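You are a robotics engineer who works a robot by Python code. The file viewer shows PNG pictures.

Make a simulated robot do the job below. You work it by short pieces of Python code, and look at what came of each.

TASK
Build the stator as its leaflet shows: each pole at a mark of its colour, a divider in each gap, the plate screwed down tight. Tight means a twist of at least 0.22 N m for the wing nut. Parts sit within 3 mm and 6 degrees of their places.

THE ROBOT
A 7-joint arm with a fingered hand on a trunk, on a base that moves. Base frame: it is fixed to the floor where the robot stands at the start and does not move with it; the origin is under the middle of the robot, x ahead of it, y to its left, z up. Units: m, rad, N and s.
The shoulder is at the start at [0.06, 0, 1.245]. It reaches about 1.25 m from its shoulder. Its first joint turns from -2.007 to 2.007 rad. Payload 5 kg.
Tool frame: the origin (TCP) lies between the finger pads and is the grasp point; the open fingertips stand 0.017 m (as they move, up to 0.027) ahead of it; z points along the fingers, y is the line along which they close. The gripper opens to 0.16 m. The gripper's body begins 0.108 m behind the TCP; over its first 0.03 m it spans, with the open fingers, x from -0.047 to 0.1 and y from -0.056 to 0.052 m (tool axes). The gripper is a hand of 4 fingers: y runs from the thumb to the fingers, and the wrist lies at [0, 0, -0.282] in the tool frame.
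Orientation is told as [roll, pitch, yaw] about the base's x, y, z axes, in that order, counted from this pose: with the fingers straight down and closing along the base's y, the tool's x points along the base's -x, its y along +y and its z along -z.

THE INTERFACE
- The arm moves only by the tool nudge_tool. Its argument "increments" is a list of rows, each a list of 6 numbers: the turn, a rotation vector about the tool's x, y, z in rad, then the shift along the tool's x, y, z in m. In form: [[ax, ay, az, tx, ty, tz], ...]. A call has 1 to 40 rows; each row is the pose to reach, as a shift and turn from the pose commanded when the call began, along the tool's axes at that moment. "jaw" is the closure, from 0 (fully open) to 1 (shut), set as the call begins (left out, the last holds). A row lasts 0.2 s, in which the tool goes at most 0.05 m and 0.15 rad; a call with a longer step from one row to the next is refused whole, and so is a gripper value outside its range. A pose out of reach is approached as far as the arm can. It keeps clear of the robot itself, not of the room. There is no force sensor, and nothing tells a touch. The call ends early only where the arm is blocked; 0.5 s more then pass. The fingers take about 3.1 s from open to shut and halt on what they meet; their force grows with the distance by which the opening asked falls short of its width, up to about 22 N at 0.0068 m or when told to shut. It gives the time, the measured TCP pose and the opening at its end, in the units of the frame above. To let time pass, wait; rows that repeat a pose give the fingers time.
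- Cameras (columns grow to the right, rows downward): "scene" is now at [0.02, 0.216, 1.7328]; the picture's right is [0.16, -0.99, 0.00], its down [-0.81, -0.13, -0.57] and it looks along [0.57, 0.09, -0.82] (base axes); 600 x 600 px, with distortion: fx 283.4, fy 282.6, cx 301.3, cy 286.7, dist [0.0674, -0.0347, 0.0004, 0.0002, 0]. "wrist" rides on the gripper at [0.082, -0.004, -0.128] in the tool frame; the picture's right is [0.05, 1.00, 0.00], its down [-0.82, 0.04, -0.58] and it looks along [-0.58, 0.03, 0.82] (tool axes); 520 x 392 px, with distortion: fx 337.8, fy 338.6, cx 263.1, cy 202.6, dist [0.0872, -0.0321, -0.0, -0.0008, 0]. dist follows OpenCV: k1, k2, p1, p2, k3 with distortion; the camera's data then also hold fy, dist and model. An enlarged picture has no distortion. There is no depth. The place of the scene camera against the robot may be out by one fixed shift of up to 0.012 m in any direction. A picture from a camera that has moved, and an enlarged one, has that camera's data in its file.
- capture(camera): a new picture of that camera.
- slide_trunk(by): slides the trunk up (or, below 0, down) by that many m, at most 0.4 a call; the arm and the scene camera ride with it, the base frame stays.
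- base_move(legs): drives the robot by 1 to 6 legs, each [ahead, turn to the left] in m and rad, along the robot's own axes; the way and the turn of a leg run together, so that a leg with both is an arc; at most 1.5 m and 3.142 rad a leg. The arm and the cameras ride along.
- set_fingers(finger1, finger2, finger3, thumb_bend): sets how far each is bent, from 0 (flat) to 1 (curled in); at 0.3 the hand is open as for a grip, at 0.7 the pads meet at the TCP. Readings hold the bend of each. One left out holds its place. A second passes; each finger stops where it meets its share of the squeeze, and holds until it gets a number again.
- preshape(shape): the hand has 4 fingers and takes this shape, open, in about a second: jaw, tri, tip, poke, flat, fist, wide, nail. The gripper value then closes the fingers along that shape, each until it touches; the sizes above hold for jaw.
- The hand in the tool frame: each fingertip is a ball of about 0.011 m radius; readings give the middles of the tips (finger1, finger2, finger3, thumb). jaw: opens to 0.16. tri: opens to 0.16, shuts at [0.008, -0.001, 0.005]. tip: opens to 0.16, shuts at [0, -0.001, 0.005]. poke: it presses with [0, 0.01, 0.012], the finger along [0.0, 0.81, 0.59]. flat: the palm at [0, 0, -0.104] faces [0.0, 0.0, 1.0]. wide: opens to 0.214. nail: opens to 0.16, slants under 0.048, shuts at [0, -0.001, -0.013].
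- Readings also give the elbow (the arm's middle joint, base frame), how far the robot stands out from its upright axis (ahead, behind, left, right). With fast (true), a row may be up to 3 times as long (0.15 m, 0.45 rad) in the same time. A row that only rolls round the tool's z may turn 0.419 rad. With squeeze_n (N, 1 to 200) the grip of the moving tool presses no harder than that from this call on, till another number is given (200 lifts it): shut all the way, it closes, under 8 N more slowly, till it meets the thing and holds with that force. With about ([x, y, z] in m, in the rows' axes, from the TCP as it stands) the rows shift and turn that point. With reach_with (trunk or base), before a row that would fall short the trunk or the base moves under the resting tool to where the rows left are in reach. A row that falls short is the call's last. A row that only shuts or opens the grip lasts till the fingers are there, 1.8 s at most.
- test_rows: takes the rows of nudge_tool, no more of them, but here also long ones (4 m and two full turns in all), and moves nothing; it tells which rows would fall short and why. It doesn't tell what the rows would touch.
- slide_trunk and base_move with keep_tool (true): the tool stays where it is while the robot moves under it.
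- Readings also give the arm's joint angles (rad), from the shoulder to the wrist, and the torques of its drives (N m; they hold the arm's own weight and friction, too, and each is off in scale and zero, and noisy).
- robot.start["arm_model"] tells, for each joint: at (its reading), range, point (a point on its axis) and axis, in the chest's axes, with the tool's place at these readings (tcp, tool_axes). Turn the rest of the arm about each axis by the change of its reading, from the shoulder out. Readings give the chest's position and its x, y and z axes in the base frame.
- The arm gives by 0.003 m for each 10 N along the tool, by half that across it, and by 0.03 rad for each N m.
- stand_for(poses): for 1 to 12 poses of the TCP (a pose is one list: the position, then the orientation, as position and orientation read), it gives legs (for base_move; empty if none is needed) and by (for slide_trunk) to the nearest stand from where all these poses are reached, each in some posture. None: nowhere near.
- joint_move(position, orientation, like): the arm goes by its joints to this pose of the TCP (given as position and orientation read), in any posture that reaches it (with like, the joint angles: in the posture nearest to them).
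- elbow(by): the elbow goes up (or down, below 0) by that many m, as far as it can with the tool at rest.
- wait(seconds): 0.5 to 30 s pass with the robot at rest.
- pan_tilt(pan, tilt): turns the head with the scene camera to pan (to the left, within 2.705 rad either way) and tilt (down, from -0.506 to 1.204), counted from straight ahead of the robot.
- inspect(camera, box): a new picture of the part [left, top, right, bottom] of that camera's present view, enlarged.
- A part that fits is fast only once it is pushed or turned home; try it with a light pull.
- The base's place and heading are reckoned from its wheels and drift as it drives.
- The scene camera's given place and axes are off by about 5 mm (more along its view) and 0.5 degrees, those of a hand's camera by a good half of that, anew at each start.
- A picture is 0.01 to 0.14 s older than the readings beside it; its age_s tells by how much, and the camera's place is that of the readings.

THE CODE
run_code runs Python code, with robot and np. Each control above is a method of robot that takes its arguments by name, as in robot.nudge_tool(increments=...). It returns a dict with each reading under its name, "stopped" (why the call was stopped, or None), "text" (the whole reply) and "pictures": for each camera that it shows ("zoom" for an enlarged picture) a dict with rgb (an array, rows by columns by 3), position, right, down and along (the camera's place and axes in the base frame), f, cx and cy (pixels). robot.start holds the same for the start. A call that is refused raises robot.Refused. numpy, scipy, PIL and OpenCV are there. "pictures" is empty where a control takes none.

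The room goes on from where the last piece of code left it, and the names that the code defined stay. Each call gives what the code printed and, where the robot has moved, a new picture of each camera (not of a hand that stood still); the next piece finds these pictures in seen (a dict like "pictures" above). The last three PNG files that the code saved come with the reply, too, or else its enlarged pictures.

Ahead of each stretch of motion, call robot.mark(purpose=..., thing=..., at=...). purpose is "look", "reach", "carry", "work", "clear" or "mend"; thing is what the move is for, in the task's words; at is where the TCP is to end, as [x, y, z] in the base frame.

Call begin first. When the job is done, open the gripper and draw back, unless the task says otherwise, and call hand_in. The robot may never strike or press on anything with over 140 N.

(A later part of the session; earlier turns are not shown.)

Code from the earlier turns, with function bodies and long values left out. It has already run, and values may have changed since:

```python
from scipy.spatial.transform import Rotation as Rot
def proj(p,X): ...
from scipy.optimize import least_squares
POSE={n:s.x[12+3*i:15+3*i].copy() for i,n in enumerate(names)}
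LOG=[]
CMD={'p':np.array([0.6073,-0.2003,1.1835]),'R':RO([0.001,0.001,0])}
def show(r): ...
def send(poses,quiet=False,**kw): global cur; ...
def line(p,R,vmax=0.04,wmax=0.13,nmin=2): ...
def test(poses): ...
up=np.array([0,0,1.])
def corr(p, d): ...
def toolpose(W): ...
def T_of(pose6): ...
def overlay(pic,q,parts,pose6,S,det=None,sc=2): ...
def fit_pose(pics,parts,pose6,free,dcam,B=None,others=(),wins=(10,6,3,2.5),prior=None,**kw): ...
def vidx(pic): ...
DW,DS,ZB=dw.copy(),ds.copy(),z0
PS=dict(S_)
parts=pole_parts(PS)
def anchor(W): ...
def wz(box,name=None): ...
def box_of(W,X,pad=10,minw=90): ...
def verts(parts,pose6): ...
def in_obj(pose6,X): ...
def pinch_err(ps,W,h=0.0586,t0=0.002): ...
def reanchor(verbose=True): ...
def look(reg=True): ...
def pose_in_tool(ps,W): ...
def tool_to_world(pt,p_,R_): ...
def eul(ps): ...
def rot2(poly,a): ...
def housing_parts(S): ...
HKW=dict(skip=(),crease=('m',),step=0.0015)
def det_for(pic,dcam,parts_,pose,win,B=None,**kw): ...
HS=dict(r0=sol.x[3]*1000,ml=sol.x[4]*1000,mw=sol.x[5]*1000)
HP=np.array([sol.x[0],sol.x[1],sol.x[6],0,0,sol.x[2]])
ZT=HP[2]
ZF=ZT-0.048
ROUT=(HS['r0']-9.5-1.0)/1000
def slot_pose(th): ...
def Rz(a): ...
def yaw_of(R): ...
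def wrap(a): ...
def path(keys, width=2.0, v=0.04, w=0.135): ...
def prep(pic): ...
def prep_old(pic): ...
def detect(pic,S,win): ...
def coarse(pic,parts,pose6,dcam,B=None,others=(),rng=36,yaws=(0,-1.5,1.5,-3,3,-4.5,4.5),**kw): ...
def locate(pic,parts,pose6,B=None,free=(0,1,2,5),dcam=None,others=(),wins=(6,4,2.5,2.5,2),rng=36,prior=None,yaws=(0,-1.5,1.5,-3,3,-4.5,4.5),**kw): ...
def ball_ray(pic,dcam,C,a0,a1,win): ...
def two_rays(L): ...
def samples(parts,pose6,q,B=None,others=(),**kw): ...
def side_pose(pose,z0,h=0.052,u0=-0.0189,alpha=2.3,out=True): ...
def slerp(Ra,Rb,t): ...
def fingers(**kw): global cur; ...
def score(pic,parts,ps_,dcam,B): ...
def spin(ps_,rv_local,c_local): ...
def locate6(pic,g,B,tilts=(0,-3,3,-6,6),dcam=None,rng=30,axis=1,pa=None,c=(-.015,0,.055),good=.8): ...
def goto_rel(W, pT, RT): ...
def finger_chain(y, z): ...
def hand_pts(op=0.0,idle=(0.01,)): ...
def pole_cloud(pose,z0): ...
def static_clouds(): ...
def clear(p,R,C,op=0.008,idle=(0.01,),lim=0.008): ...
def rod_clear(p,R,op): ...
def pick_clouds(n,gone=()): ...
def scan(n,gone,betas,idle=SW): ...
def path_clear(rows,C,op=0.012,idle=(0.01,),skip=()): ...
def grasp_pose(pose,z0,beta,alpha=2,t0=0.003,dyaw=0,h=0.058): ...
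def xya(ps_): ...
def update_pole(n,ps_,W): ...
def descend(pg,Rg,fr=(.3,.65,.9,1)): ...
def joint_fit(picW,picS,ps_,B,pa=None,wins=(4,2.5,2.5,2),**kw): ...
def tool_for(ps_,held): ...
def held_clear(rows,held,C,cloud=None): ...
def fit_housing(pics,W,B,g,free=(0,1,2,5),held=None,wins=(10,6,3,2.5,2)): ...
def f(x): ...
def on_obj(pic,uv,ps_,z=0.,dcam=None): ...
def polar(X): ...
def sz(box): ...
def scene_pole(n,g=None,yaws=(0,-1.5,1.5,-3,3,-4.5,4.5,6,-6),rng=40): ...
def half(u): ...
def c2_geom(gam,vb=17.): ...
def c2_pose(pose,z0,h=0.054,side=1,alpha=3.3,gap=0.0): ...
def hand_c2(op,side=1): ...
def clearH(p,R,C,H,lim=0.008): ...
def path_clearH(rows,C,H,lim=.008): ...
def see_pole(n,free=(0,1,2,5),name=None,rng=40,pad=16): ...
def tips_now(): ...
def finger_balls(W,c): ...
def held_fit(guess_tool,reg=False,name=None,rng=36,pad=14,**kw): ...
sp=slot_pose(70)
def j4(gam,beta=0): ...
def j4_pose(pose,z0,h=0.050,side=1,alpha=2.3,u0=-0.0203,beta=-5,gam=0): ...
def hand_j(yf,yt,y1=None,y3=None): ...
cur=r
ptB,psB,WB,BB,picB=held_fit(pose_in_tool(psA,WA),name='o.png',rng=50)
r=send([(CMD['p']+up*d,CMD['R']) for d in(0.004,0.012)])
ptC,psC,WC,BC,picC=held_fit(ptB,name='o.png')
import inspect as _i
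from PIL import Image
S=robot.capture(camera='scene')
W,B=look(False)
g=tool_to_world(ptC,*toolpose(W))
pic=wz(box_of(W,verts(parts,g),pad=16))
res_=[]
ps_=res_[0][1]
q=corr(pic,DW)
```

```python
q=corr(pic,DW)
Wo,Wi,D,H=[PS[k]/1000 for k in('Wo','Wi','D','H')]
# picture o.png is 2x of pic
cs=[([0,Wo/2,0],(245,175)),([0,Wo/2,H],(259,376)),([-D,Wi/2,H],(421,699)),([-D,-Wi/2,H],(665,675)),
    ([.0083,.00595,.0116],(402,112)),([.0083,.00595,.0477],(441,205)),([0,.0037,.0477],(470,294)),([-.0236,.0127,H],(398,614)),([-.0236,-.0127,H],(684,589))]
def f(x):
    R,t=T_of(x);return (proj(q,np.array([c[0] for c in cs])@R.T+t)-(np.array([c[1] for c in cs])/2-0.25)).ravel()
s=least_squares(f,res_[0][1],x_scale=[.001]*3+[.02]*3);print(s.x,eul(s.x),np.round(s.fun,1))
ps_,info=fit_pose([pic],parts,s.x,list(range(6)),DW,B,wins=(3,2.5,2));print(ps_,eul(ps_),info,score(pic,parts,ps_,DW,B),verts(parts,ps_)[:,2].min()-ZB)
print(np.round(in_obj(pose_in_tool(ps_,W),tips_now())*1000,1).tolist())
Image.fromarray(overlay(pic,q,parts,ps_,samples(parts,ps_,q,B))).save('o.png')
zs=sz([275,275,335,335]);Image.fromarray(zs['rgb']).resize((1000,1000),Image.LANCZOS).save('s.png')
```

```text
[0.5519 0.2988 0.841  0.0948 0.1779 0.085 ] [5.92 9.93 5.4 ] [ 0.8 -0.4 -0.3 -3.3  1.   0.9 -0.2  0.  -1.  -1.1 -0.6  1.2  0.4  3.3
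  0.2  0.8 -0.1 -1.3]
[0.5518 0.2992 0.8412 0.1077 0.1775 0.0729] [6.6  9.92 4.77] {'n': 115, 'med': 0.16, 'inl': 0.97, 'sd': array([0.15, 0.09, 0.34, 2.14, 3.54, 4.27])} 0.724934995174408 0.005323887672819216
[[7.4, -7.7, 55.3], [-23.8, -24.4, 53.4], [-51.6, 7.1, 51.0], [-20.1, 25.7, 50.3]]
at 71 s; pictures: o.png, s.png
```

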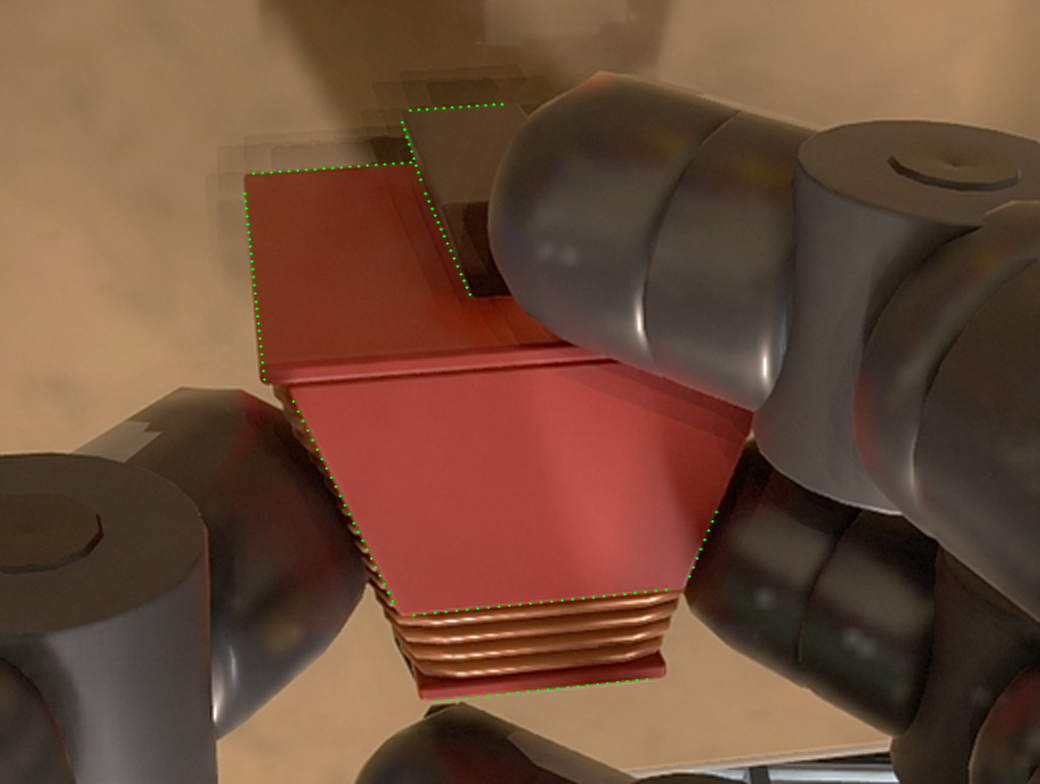

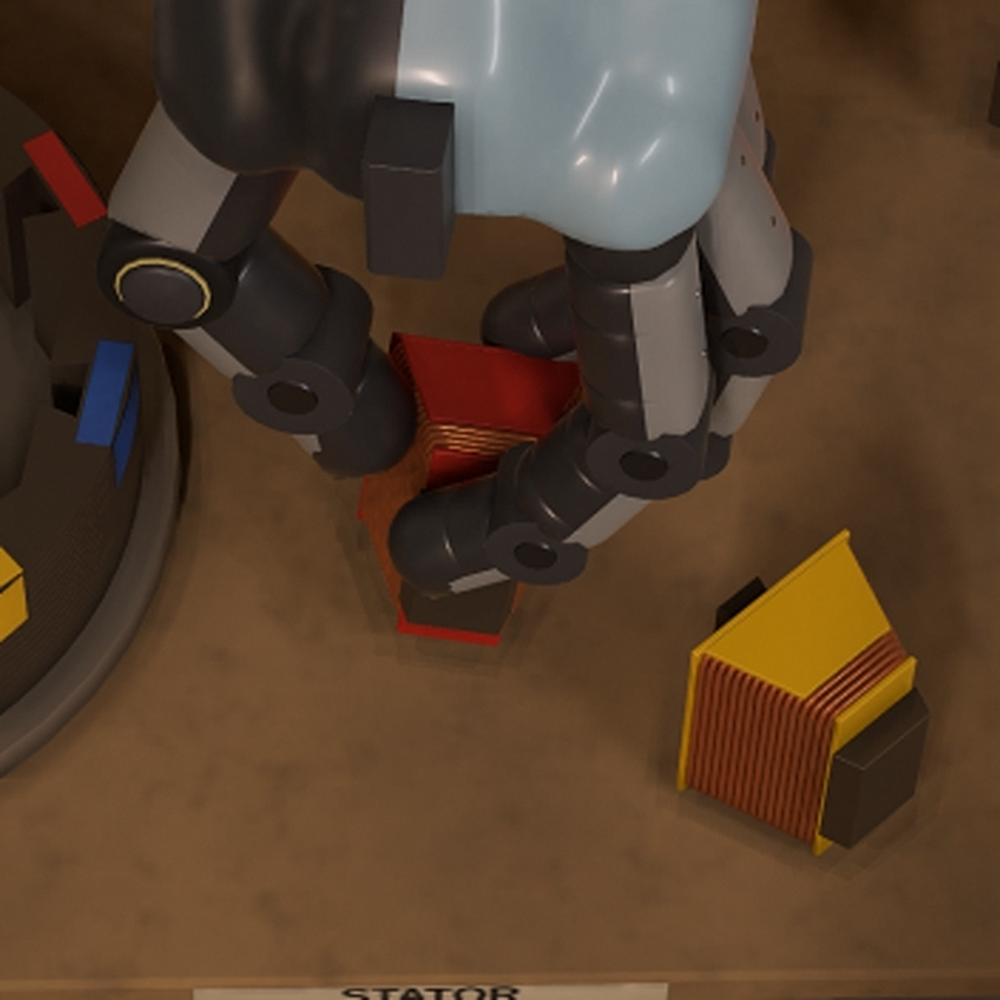

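```python
ptC=pose_in_tool(ps_,W);psC=ps_;WC=W
from scipy.optimize import linprog
def need_mu(h1,h2,ht,F1=8,F2=8,Wt=2.5,u1=7.4,u2=-23,ut=-19.5,rr=9.2):
    a=np.radians(19);hw=lambda u:22.3+(u+1.8)*np.tan(a)
    c1=np.array([u1,-15.1,h1]);c2=np.array([u2,-hw(u2)-rr/np.cos(a),h2]);ct=np.array([ut,hw(ut)+rr/np.cos(a),ht])
    cl=ct-c2;cl/=np.linalg.norm(cl)
    N=[np.array([0,1,0.]),np.array([-1,0,0.]),np.array([np.sin(a),np.cos(a),0]),np.array([np.sin(a),-np.cos(a),0])]
    P=[c1+rr*N[0],c1+rr*N[1],c2+rr*N[2],ct+rr*N[3]];com=np.array([-15,0,30.])
    def feas(mu):
        cols=[]
        for k,(n,p) in enumerate(zip(N,P)):
            t1=np.array([0,0,1.]);t2=np.cross(n,t1)
            for an in np.linspace(0,2*np.pi,16,endpoint=False):
                f=n+mu*(np.cos(an)*t1+np.sin(an)*t2);cols.append(np.r_[f,np.cross(p-com,f)/10,(f@cl)*(k<2),(f@cl)*(k==2)])
        A=np.array(cols).T;return linprog(np.zeros(A.shape[1]),A_eq=A,b_eq=[0,0,Wt,0,0,0,F1,F2],bounds=(0,None),method='highs').status==0
    lo,hi=0,1.
    for _ in range(8):
        m=(lo+hi)/2
        if feas(m): hi=m
        else: lo=m
    return hi
for h2 in (42,45,48,51):
    for dt in (2,0,-2,-4):
        print(h2,h2+dt,[round(need_mu(42,h2,h2+dt,F1,F2),2) for F1,F2 in((7,7),(11,11),(4,10),(10,4),(4,4))])
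```

```text
42 44 [0.15, 0.11, 0.15, 0.17, 0.22]
42 42 [0.1, 0.06, 0.15, 0.14, 0.17]
42 40 [0.13, 0.11, 0.18, 0.17, 0.2]
42 38 [0.19, 0.16, 0.23, 0.21, 0.24]
45 47 [0.15, 0.13, 0.16, 0.19, 0.22]
45 45 [0.11, 0.09, 0.15, 0.14, 0.18]
45 43 [0.08, 0.05, 0.16, 0.13, 0.14]
45 41 [0.13, 0.11, 0.2, 0.16, 0.19]
48 50 [0.21, 0.2, 0.23, 0.21, 0.23]
48 48 [0.16, 0.16, 0.19, 0.16, 0.19]
48 46 [0.12, 0.12, 0.18, 0.13, 0.15]
48 44 [0.09, 0.08, 0.18, 0.12, 0.14]
51 53 [0.26, 0.25, 0.28, 0.26, 0.29]
51 51 [0.23, 0.21, 0.24, 0.22, 0.25]
51 49 [0.19, 0.18, 0.21, 0.18, 0.21]
51 47 [0.15, 0.14, 0.2, 0.14, 0.17]
at 71 s; pictures: none, as the robot has not moved
```

```python
print(psB,eul(psB),verts(parts,psB)[:,2].min()-ZB, toolpose(WB)[0],toolpose(WC)[0],CMD['p'])
for l in LOG[-4:]: print(l[0],l[2]['position'],l[2]['orientation'],l[2]['opening'],l[2]['fingertips'])
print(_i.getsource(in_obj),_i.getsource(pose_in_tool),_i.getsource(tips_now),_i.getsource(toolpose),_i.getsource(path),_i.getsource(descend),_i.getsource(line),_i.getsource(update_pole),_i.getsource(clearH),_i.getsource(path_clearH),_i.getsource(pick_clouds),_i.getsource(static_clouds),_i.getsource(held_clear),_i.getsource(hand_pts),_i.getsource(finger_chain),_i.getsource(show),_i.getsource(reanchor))
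```

```text
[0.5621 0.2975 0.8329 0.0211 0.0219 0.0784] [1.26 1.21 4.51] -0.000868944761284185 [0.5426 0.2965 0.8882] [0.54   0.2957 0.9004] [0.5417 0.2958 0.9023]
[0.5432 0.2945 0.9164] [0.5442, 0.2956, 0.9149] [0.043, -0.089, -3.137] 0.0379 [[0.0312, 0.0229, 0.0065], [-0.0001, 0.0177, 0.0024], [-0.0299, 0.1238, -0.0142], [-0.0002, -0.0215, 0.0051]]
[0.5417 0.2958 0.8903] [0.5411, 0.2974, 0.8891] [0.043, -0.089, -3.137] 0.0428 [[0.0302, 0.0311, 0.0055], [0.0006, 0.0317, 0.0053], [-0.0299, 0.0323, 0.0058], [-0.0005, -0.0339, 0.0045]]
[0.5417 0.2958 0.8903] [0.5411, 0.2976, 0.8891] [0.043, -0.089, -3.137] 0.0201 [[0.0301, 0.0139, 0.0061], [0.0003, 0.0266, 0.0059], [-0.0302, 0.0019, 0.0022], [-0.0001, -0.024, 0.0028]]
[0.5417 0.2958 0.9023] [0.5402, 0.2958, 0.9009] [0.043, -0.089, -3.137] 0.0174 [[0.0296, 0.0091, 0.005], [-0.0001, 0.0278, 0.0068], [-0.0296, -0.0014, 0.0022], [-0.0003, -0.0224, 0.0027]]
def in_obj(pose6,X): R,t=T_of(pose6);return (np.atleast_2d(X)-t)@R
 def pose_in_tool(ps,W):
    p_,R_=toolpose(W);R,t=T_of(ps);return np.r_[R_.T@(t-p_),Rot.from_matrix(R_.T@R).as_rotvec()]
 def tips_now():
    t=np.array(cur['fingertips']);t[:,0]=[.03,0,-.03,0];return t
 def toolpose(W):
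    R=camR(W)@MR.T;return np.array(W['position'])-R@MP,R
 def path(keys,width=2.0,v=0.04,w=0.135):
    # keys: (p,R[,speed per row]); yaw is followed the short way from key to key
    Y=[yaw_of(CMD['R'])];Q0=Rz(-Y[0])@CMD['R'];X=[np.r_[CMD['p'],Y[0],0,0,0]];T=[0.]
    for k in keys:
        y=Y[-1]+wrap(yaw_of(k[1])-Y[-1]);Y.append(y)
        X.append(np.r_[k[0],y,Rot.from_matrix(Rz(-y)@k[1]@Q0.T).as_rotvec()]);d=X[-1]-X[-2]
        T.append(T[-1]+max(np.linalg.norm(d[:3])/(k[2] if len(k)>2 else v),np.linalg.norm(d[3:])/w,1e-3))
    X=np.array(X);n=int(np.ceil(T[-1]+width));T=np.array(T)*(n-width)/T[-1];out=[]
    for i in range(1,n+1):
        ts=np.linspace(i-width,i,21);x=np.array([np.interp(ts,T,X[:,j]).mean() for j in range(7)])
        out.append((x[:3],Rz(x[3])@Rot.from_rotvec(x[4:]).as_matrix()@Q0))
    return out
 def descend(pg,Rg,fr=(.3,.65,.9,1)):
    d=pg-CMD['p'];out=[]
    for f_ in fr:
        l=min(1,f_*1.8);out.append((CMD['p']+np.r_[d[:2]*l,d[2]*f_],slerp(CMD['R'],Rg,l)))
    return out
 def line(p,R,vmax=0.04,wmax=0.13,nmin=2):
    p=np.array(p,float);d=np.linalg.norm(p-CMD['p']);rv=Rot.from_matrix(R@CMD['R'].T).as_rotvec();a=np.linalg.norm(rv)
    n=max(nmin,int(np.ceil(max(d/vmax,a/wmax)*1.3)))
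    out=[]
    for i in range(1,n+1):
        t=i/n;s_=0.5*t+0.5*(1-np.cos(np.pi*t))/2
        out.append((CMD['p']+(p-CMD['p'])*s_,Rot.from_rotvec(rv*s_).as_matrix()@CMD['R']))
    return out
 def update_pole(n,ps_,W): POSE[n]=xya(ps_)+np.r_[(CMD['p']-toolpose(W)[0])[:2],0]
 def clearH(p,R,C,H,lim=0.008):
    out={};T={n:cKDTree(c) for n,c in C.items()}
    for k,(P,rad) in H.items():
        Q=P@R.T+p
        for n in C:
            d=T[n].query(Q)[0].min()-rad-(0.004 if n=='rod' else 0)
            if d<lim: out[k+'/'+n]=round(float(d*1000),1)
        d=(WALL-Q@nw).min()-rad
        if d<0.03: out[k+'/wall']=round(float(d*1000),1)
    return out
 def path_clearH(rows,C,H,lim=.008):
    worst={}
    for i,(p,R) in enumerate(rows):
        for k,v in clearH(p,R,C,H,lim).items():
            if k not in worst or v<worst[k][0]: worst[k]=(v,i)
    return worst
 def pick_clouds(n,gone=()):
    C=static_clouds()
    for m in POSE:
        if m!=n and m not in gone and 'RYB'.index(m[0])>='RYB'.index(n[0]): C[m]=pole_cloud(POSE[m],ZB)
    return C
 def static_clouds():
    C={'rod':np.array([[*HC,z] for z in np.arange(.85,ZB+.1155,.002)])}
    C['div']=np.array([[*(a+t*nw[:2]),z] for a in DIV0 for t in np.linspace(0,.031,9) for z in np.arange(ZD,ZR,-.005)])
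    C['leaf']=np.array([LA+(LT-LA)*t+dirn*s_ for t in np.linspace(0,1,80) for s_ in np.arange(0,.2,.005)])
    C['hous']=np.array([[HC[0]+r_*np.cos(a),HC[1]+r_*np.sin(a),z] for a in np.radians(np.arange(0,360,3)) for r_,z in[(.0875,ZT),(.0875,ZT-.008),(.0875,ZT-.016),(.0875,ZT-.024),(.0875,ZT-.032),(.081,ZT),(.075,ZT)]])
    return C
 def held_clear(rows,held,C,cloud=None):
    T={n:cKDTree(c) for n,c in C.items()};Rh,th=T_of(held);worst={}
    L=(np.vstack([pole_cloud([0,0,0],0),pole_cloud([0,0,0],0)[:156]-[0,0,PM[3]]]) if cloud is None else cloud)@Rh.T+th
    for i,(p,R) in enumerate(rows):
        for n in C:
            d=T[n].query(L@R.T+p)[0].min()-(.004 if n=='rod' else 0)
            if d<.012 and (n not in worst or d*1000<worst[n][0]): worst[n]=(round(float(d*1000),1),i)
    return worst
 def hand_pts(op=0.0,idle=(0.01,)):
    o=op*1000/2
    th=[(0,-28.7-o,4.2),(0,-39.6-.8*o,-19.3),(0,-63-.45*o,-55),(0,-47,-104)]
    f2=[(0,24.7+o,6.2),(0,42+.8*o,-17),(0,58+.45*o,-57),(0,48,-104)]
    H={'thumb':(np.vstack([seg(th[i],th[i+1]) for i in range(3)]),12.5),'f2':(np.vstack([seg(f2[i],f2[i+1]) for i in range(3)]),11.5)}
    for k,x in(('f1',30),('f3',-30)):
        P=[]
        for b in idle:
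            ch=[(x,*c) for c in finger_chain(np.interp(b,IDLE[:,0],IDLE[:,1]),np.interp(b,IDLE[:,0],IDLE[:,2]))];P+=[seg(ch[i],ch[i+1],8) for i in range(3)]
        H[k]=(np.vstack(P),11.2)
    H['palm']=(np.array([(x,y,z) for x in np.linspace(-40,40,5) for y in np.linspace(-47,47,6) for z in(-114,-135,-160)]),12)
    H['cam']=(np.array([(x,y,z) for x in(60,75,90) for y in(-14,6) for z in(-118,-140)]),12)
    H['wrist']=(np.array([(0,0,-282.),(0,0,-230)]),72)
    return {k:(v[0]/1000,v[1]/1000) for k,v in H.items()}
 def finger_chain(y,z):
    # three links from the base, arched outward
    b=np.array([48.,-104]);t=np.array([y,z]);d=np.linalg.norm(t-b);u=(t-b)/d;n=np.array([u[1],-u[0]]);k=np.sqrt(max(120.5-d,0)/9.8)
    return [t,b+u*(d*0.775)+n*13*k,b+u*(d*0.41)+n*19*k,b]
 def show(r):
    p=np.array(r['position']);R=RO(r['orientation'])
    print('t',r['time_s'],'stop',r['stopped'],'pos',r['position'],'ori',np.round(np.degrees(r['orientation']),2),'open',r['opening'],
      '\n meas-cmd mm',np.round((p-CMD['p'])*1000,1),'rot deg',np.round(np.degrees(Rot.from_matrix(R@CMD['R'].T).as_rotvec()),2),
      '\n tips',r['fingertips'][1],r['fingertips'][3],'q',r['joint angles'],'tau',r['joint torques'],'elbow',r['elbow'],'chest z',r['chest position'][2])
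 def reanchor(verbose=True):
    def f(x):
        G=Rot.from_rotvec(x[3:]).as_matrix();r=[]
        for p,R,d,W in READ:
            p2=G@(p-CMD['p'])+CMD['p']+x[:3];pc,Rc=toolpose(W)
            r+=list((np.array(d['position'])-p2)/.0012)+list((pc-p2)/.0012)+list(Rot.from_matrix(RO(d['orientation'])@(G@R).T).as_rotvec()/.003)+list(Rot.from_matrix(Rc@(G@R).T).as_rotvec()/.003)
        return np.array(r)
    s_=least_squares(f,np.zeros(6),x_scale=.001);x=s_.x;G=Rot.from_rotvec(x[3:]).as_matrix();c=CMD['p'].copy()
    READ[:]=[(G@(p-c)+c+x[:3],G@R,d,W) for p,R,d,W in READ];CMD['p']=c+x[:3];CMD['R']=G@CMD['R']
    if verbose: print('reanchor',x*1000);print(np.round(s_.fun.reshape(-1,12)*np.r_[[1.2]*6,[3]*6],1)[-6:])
at 71 s; pictures: none, as the robot has not moved
```

```python
tgt=np.array([0.562,0.2975,ZB+.0002,0.0,0.0,np.radians(4.8)])
pT,RT=tool_for(tgt,ptC);pg,Rg=goto_rel(WC,pT,RT);print(pg,CMD['p'],np.degrees(Rot.from_matrix(Rg@CMD['R'].T).as_rotvec()))
rows=[(CMD['p']+(pg-CMD['p'])*np.array([a,a,b]),slerp(CMD['R'],Rg,a)) for a,b in((.35,.05),(.75,.3),(1,.75),(1,1))]
for p_,R_ in rows: print(np.round((verts(parts,tool_to_world(ptC,p_+toolpose(WC)[0]-CMD['p'],R_))[:,2].min()-ZB)*1000,1))
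print(path_clearH(rows,pick_clouds('R1'),hand_j(34,-34)))
robot.mark(purpose='mend',thing='red pole',at=[float(v) for v in pg])
send(rows)
send([(pg,Rg)],jaw=0.72)
psA,WA,BA,picA=see_pole('R1',name='o.png') if False else (None,)*4
POSE['R1']=xya(tgt)+np.r_[(CMD['p']-pT)[:2],0]
psA,WA,BA,picA=see_pole('R1',name='o.png');print(cur['fingertips'])
```

```text
[0.5414 0.2997 0.8916] [0.5417 0.2958 0.9023] [ -5.7388 -10.4197   0.6057]
6.4
6.0
2.8
0.1
{}
t 72.5 stop None pos [0.5425, 0.2998, 0.8901] ori [   8.08    5.39 -178.82] open 0.0158 
 meas-cmd mm [ 1.1  0.1 -1.5] rot deg [ 0.06  0.01 -0.04] 
 tips [-0.0001, 0.0278, 0.0068] [-0.0003, -0.0224, 0.0027] q [-0.867, 0.754, -0.272, 2.054, 0.047, 0.363, 2.178] tau [0.7, -36.82, -3.85, -7.99, -0.46, 0.17, 0.11] elbow [0.3104, 0.2776, 1.5793] chest z 1.2445
t 74.2 stop None pos [0.5425, 0.3, 0.8899] ori [   8.08    5.33 -178.65] open 0.0465 
 meas-cmd mm [ 1.1  0.3 -1.7] rot deg [0.06 0.07 0.13] 
 tips [0.0007, 0.0366, 0.0058] [-0.0008, -0.0361, 0.0046] q [-0.871, 0.756, -0.274, 2.053, 0.047, 0.365, 2.178] tau [0.21, -35.13, -2.68, -6.92, -0.2, 0.14, 0.22] elbow [0.3079, 0.2788, 1.5781] chest z 1.2445
R1 [0.5638 0.2974 0.8335] [0.   0.   0.85] 146 0.16 0.69 
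 tips [[7.8, -30.3, 58.9], [-22.1, -33.2, 56.8], [-51.9, -28.9, 53.3], [-21.8, 38.9, 47.7]]
[[0.0293, 0.0338, 0.0061], [0.0007, 0.0366, 0.0058], [-0.0297, 0.032, 0.0059], [-0.0008, -0.0361, 0.0046]]
at 74 s; pictures: scene, wrist, o.png
```

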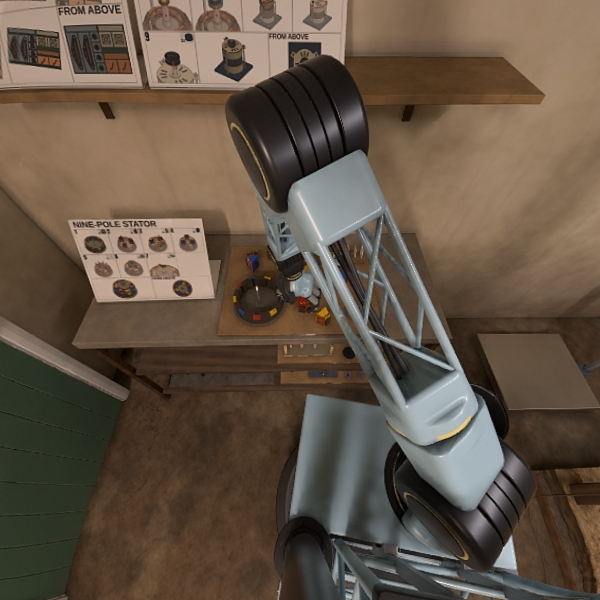

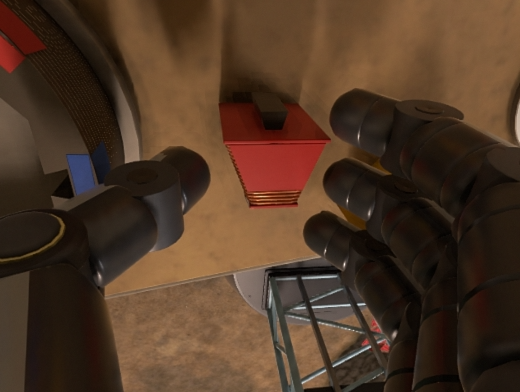

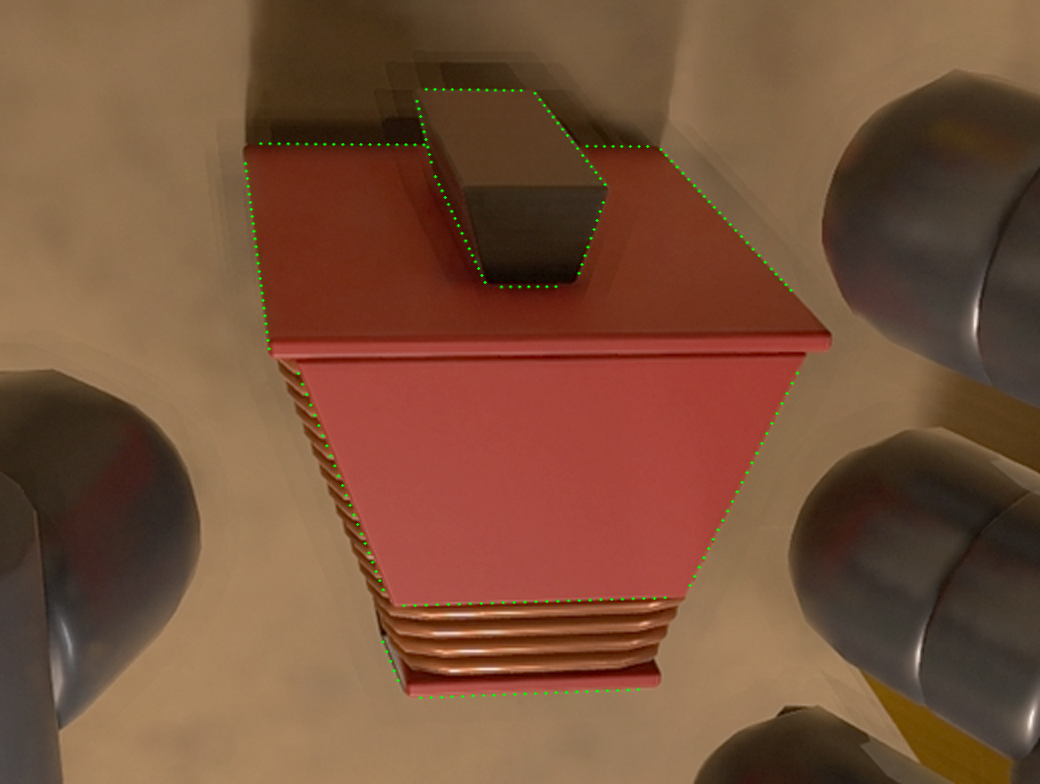

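```python
update_pole('R1',psA,WA)
J4=dict(h=0.047,alpha=6.4,u0=-0.0200,beta=-9.5)
pT,RT=j4_pose(xya(psA),psA[2],**J4)
closed=np.array([[30,14,6.1],[0,26.6,5.9],[-30,1,2.2],[0,-24,2.8]])/1000
print(np.round(in_obj(psA,closed@RT.T+pT)*1000,1))
pg,Rg=goto_rel(WA,pT,RT);rows=line(pg,Rg,wmax=.12)
for p_,R_ in rows: print(np.round(in_obj(psA,tips_now()@R_.T+p_+toolpose(WA)[0]-CMD['p'])*1000,1).tolist())
print(path_clearH(rows,pick_clouds('R1'),hand_j(34,-34)))
```

```text
[[  9.4 -15.6  42.8]
 [-20.1 -27.5  49.3]
 [-49.1  -1.1  55. ]
 [-19.6  23.1  46.7]]
[[8.5, -31.8, 54.8], [-21.6, -34.5, 54.9], [-51.5, -29.9, 53.6], [-21.3, 37.7, 46.5]]
[[9.1, -33.9, 49.0], [-20.7, -36.2, 52.3], [-50.6, -31.3, 54.3], [-20.4, 36.1, 44.8]]
[[9.4, -35.3, 45.0], [-20.2, -37.4, 50.5], [-49.8, -32.3, 54.8], [-19.9, 34.9, 43.6]]
{}
at 74 s; pictures: none, as the robot has not moved
```

```python
def j5_pose(pose,z0,h=0.0465,dv=0.0012,u0=-0.0202,alpha=6.4,beta=-9.5,gam=0):
    p,R=j4_pose(pose,z0,h=h,alpha=alpha,u0=u0,beta=beta,gam=gam);return p+dv*np.array([-np.sin(pose[2]),np.cos(pose[2]),0]),R
pT,RT=j5_pose(xya(psA),psA[2]);pg,Rg=goto_rel(WA,pT,RT)
robot.mark(purpose='reach',thing='red pole',at=[float(v) for v in pg])
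send(line(pg,Rg,wmax=.12))
psA,WA,BA,picA=see_pole('R1',name='o.png')
print(np.round(in_obj(pose_in_tool(psA,WA),closed)*1000,1))
```

```text
t 75.4 stop None pos [0.5441, 0.2965, 0.8864] ori [  6.76  -9.34 179.68] open 0.045 
 meas-cmd mm [-0.4 -0.2  0.5] rot deg [-0.31 -0.06  0.04] 
 tips [-0.0002, 0.0333, 0.0058] [-0.0008, -0.0361, 0.0046] q [-0.648, 0.805, -0.117, 1.901, 0.122, 0.646, 2.019] tau [1.14, -38.24, -0.78, -8.25, -0.18, 0.43, -0.03] elbow [0.3738, 0.2318, 1.5594] chest z 1.2445
R1 [0.5636 0.2983 0.8342] [0.   0.   1.18] 187 0.16 0.65 
 tips [[8.4, -34.0, 45.3], [-21.3, -34.0, 49.9], [-50.9, -33.5, 54.9], [-20.8, 35.1, 42.9]]
[[  8.3 -15.5  42.4]
 [-21.3 -27.3  49. ]
 [-50.2  -0.8  54.5]
 [-20.6  23.3  46.1]]
at 75 s; pictures: scene, wrist, o.png
```

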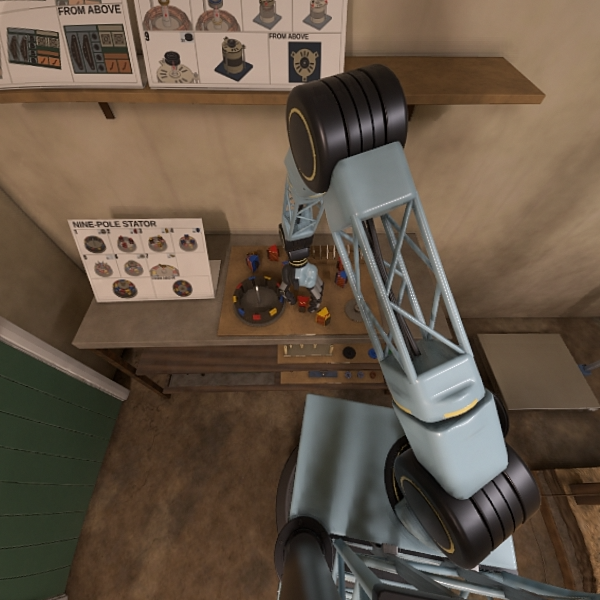

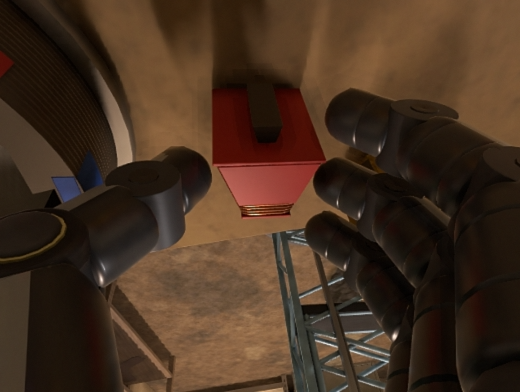

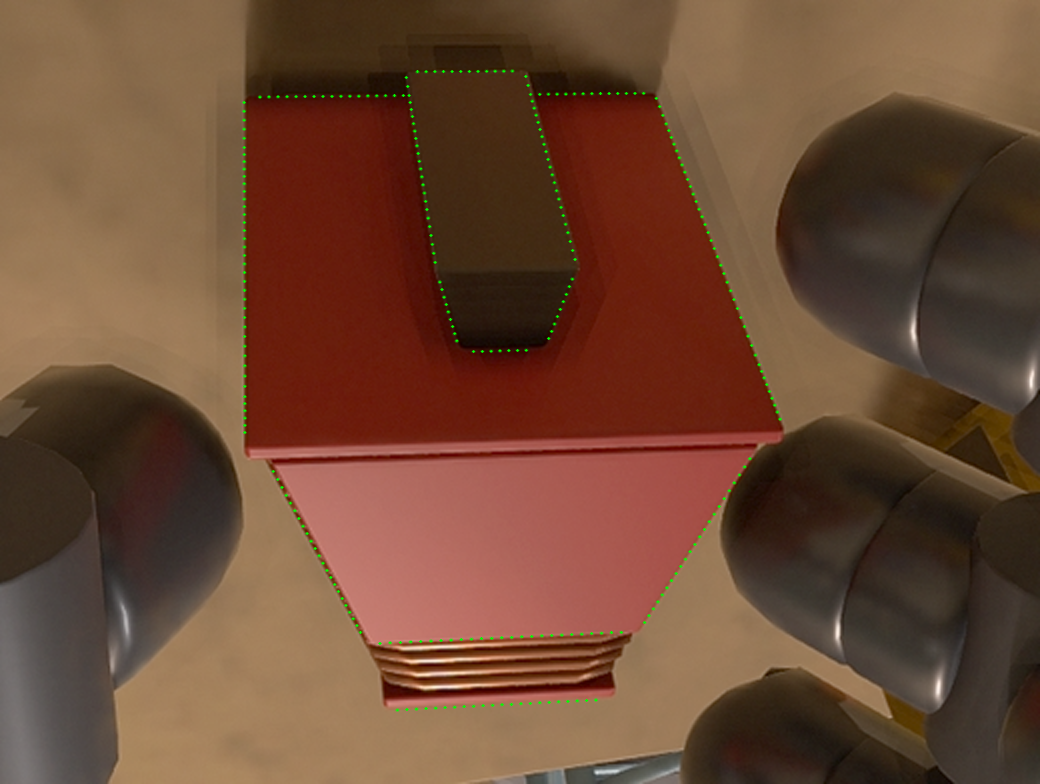

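```python
ptA=pose_in_tool(psA,WA)
send([(pg,Rg)]*4,jaw=1.0)
print(cur['fingertips'])
ptB,psB,WB,BB,picB=held_fit(ptA,name='o.png',good=.66)
```

```text
t 77.3 stop None pos [0.5444, 0.2963, 0.8863] ori [  6.53  -9.45 179.68] open 0.0202 
 meas-cmd mm [-0.1 -0.4  0.4] rot deg [-0.08  0.05  0.  ] 
 tips [-0.0003, 0.0268, 0.0079] [-0.0006, -0.0273, 0.0045] q [-0.648, 0.805, -0.117, 1.901, 0.122, 0.644, 2.019] tau [-0.02, -37.52, -0.04, -8.24, -0.26, 0.51, 0.01] elbow [0.3738, 0.2318, 1.5594] chest z 1.2445
[[0.029, 0.0153, 0.0072], [-0.0003, 0.0268, 0.0079], [-0.0309, 0.009, 0.0058], [-0.0006, -0.0273, 0.0045]]
pole [0.5642 0.2974 0.8336] [-0.25 -0.38  1.32] 150 0.23 0.68 tips [[8.2, -17.3, 41.7], [-21.5, -28.0, 47.5], [-50.6, -9.3, 52.6], [-20.5, 26.1, 44.8]]
at 77 s; pictures: scene, wrist, o.png
```

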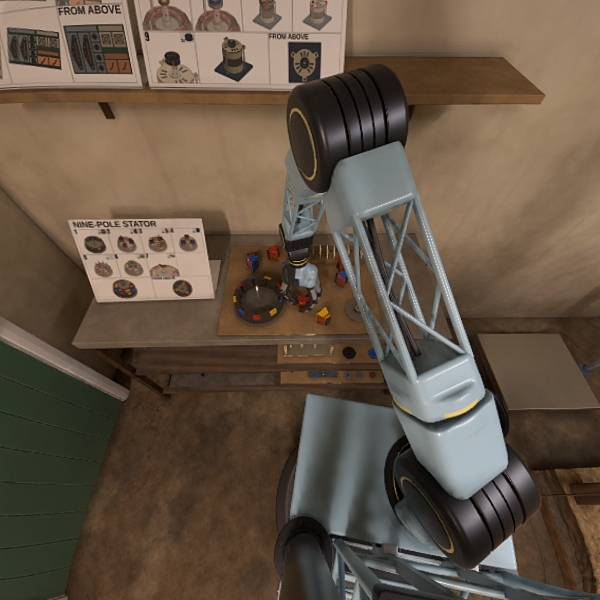

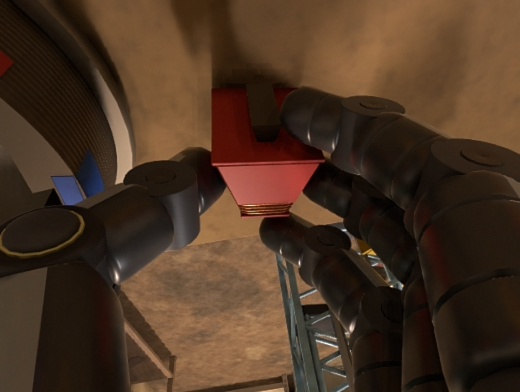

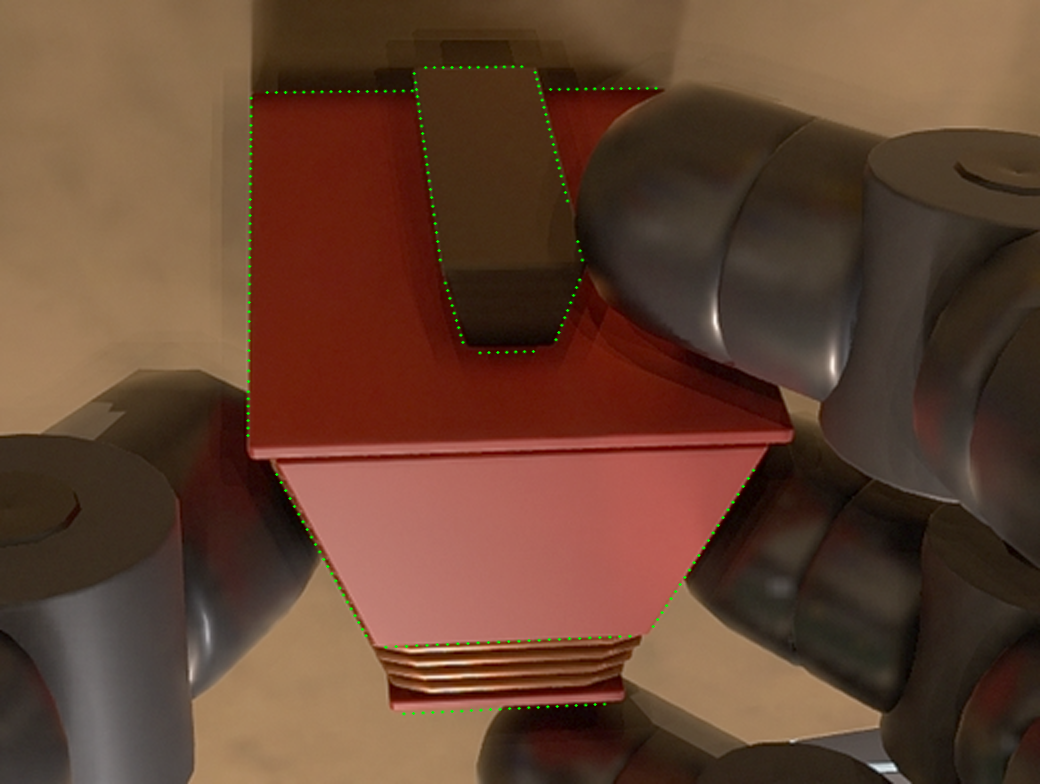

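```python
robot.mark(purpose='carry',thing='red pole',at=[float(v) for v in pg+up*.01])
send([(pg,Rg)]*3+[(pg+up*d,Rg) for d in(.003,.007,.010)])
print(cur['fingertips'])
ptC,psC,WC,BC,picC=held_fit(ptB,name='o.png',good=.66)
```

```text
t 79.0 stop None pos [0.5438, 0.2978, 0.8973] ori [  6.53  -9.57 179.68] open 0.0181 
 meas-cmd mm [-0.7  1.1  1.4] rot deg [-0.08  0.16  0.  ] 
 tips [-0.0003, 0.0268, 0.0079] [-0.0008, -0.0245, 0.0041] q [-0.649, 0.789, -0.119, 1.902, 0.122, 0.66, 2.019] tau [-0.72, -38.69, -0.15, -9.03, -0.26, 0.66, 0.23] elbow [0.369, 0.2298, 1.5633] chest z 1.2445
[[0.0299, 0.0137, 0.0069], [-0.0003, 0.0268, 0.0079], [-0.0302, 0.0012, 0.0021], [-0.0008, -0.0245, 0.0041]]
pole [0.5649 0.2994 0.843 ] [1.88 0.41 4.98] 141 0.15 0.65 tips [[6.8, -15.3, 42.2], [-23.9, -25.5, 47.8], [-50.6, 3.4, 54.3], [-19.5, 25.7, 43.9]]
at 79 s; pictures: scene, wrist, o.png
```

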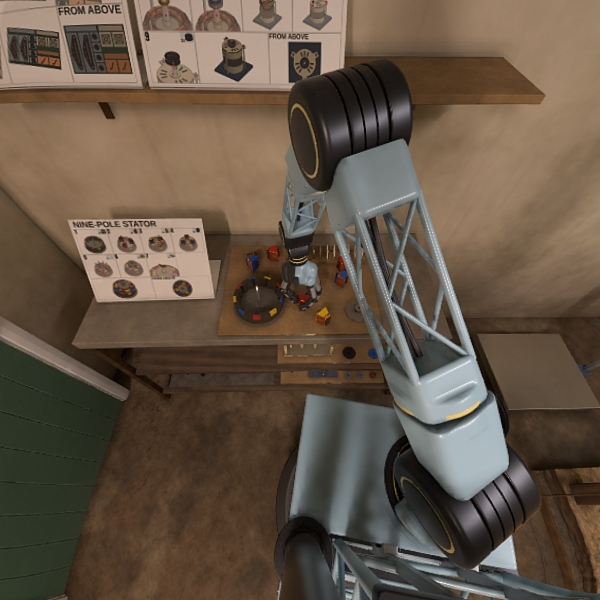

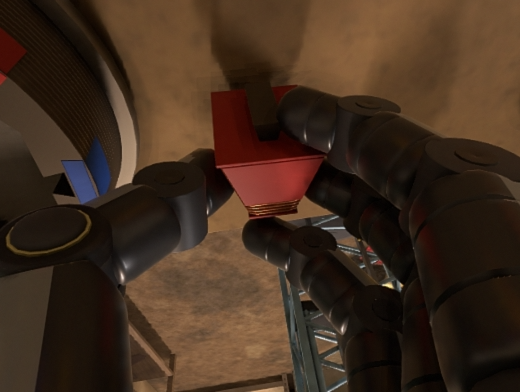

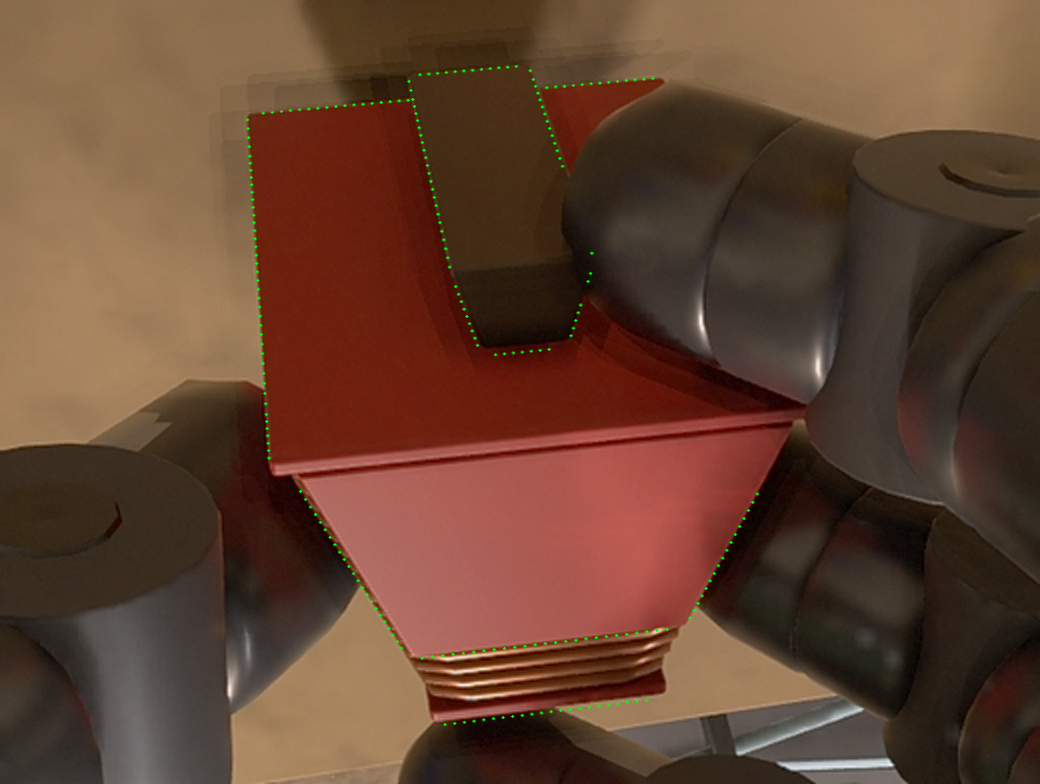

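```python
HELD=ptC
def seat6(th,lift,dr=0,dv=0,H=None):
    H=HP if H is None else H
    k=round((th-np.degrees(H[5]))/40);t=H[5]+np.radians(40*k);r=ROUT+dr
    return np.array([H[0]+r*np.cos(t)-dv*np.sin(t),H[1]+r*np.sin(t)+dv*np.cos(t),H[2]+(ZF-HP[2])+lift,0,0,t])
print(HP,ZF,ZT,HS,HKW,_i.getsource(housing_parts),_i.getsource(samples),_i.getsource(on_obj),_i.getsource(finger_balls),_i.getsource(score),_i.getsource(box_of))
h6=seat6(-50,.048+.012,dr=.002);pg,Rg=tool_for(h6,HELD);print(pg,np.degrees(yaw_of(Rg)))
p0_=CMD['p'].copy()
rows=path([(np.r_[p0_[:2]+(pg-p0_)[:2]*.12,pg[2]+.004],slerp(CMD['R'],Rg,.3),.02),(pg,Rg,.028)],width=2.5,w=.11)
C=pick_clouds('R1');print(len(rows),held_clear(rows,HELD,C),path_clearH(rows,C,hand_j(27,-24.5,14,1),.012))
print(test(rows))
```

```text
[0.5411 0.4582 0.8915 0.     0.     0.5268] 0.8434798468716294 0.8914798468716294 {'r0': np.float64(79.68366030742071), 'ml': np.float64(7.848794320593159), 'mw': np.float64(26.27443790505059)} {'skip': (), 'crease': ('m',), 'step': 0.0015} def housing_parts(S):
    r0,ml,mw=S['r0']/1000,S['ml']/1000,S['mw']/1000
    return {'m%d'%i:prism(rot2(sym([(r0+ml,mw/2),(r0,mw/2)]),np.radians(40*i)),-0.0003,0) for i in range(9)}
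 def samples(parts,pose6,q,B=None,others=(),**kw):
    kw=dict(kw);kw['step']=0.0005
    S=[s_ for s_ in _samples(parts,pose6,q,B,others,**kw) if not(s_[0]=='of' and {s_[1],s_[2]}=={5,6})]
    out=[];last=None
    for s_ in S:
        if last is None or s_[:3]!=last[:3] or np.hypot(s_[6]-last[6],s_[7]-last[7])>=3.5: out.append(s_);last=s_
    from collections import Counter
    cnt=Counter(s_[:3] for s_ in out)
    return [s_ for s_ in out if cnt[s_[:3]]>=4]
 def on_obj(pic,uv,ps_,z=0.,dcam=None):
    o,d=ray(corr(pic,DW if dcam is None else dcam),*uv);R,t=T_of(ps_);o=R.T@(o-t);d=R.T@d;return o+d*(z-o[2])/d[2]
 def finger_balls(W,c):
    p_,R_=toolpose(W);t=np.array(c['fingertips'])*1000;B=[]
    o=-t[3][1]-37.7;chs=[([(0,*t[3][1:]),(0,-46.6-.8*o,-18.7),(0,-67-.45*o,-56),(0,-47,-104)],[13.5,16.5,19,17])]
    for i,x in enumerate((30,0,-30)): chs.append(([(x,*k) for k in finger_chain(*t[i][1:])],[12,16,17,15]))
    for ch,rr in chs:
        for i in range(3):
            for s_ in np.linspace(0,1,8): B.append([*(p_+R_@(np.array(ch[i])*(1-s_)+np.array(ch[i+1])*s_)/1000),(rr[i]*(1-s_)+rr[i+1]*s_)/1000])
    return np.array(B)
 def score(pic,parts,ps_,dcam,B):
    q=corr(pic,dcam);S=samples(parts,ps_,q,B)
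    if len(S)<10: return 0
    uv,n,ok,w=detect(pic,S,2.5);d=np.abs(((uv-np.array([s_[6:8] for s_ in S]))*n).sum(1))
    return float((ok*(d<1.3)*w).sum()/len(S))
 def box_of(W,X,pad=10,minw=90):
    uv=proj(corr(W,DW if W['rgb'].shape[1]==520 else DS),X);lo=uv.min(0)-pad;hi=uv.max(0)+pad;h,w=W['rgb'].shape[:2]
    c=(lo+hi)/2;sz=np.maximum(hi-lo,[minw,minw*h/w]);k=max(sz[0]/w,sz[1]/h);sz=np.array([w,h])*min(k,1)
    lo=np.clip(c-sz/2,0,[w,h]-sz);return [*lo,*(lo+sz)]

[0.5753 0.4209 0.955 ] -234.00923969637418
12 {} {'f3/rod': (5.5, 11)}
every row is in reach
at 79 s; pictures: scene, wrist
```

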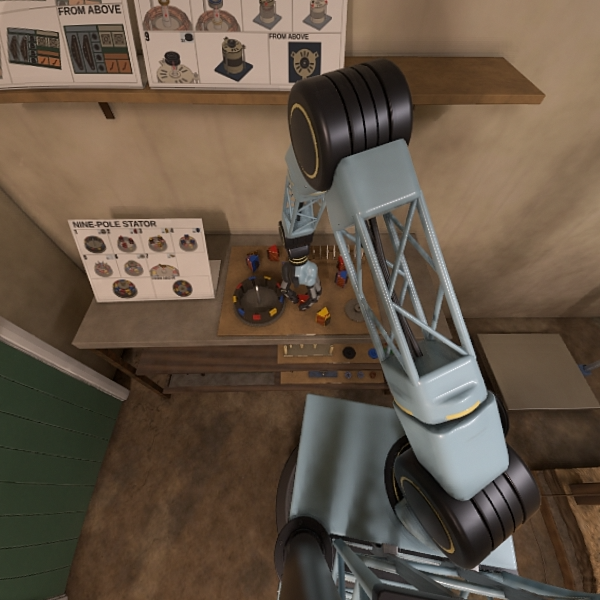

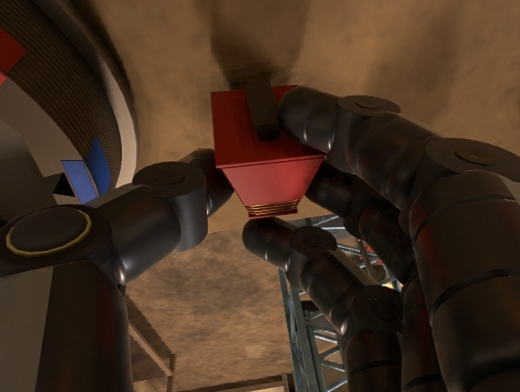

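```python
robot.mark(purpose='carry',thing='red pole',at=[float(v) for v in tool_for(seat6(-50,.018),HELD)[0]])
send(rows)
print(cur['fingertips'])
ptD,psD,WD,BD,picD=held_fit(HELD,name='o.png',good=.66)
Image.fromarray(WD['rgb']).resize((1040,784),Image.LANCZOS).save('w.png')
```

```text
t 81.7 stop None pos [0.5748, 0.4221, 0.9549] ori [  8.71  -8.71 124.56] open 0.0181 
 meas-cmd mm [-0.5  1.2 -0.1] rot deg [-0.18 -0.03 -0.08] 
 tips [0.0, 0.0257, 0.0074] [-0.0008, -0.0245, 0.0041] q [-0.803, 0.81, -0.255, 1.679, 0.445, 0.876, 2.815] tau [1.28, -42.78, -2.42, -11.71, 0.26, 0.62, 0.1] elbow [0.3388, 0.2725, 1.5612] chest z 1.2453
[[0.03, 0.0129, 0.0075], [0.0, 0.0257, 0.0074], [-0.0297, 0.0007, 0.0024], [-0.0008, -0.0245, 0.0041]]
pole [0.5865 0.406  0.9028] [  0.06   0.38 -49.23] 126 0.24 0.68 tips [[6.2, -14.8, 41.8], [-24.4, -24.1, 48.2], [-51.0, 4.4, 53.7], [-19.6, 25.7, 43.8]]
at 82 s; pictures: scene, wrist, o.png, w.png
```

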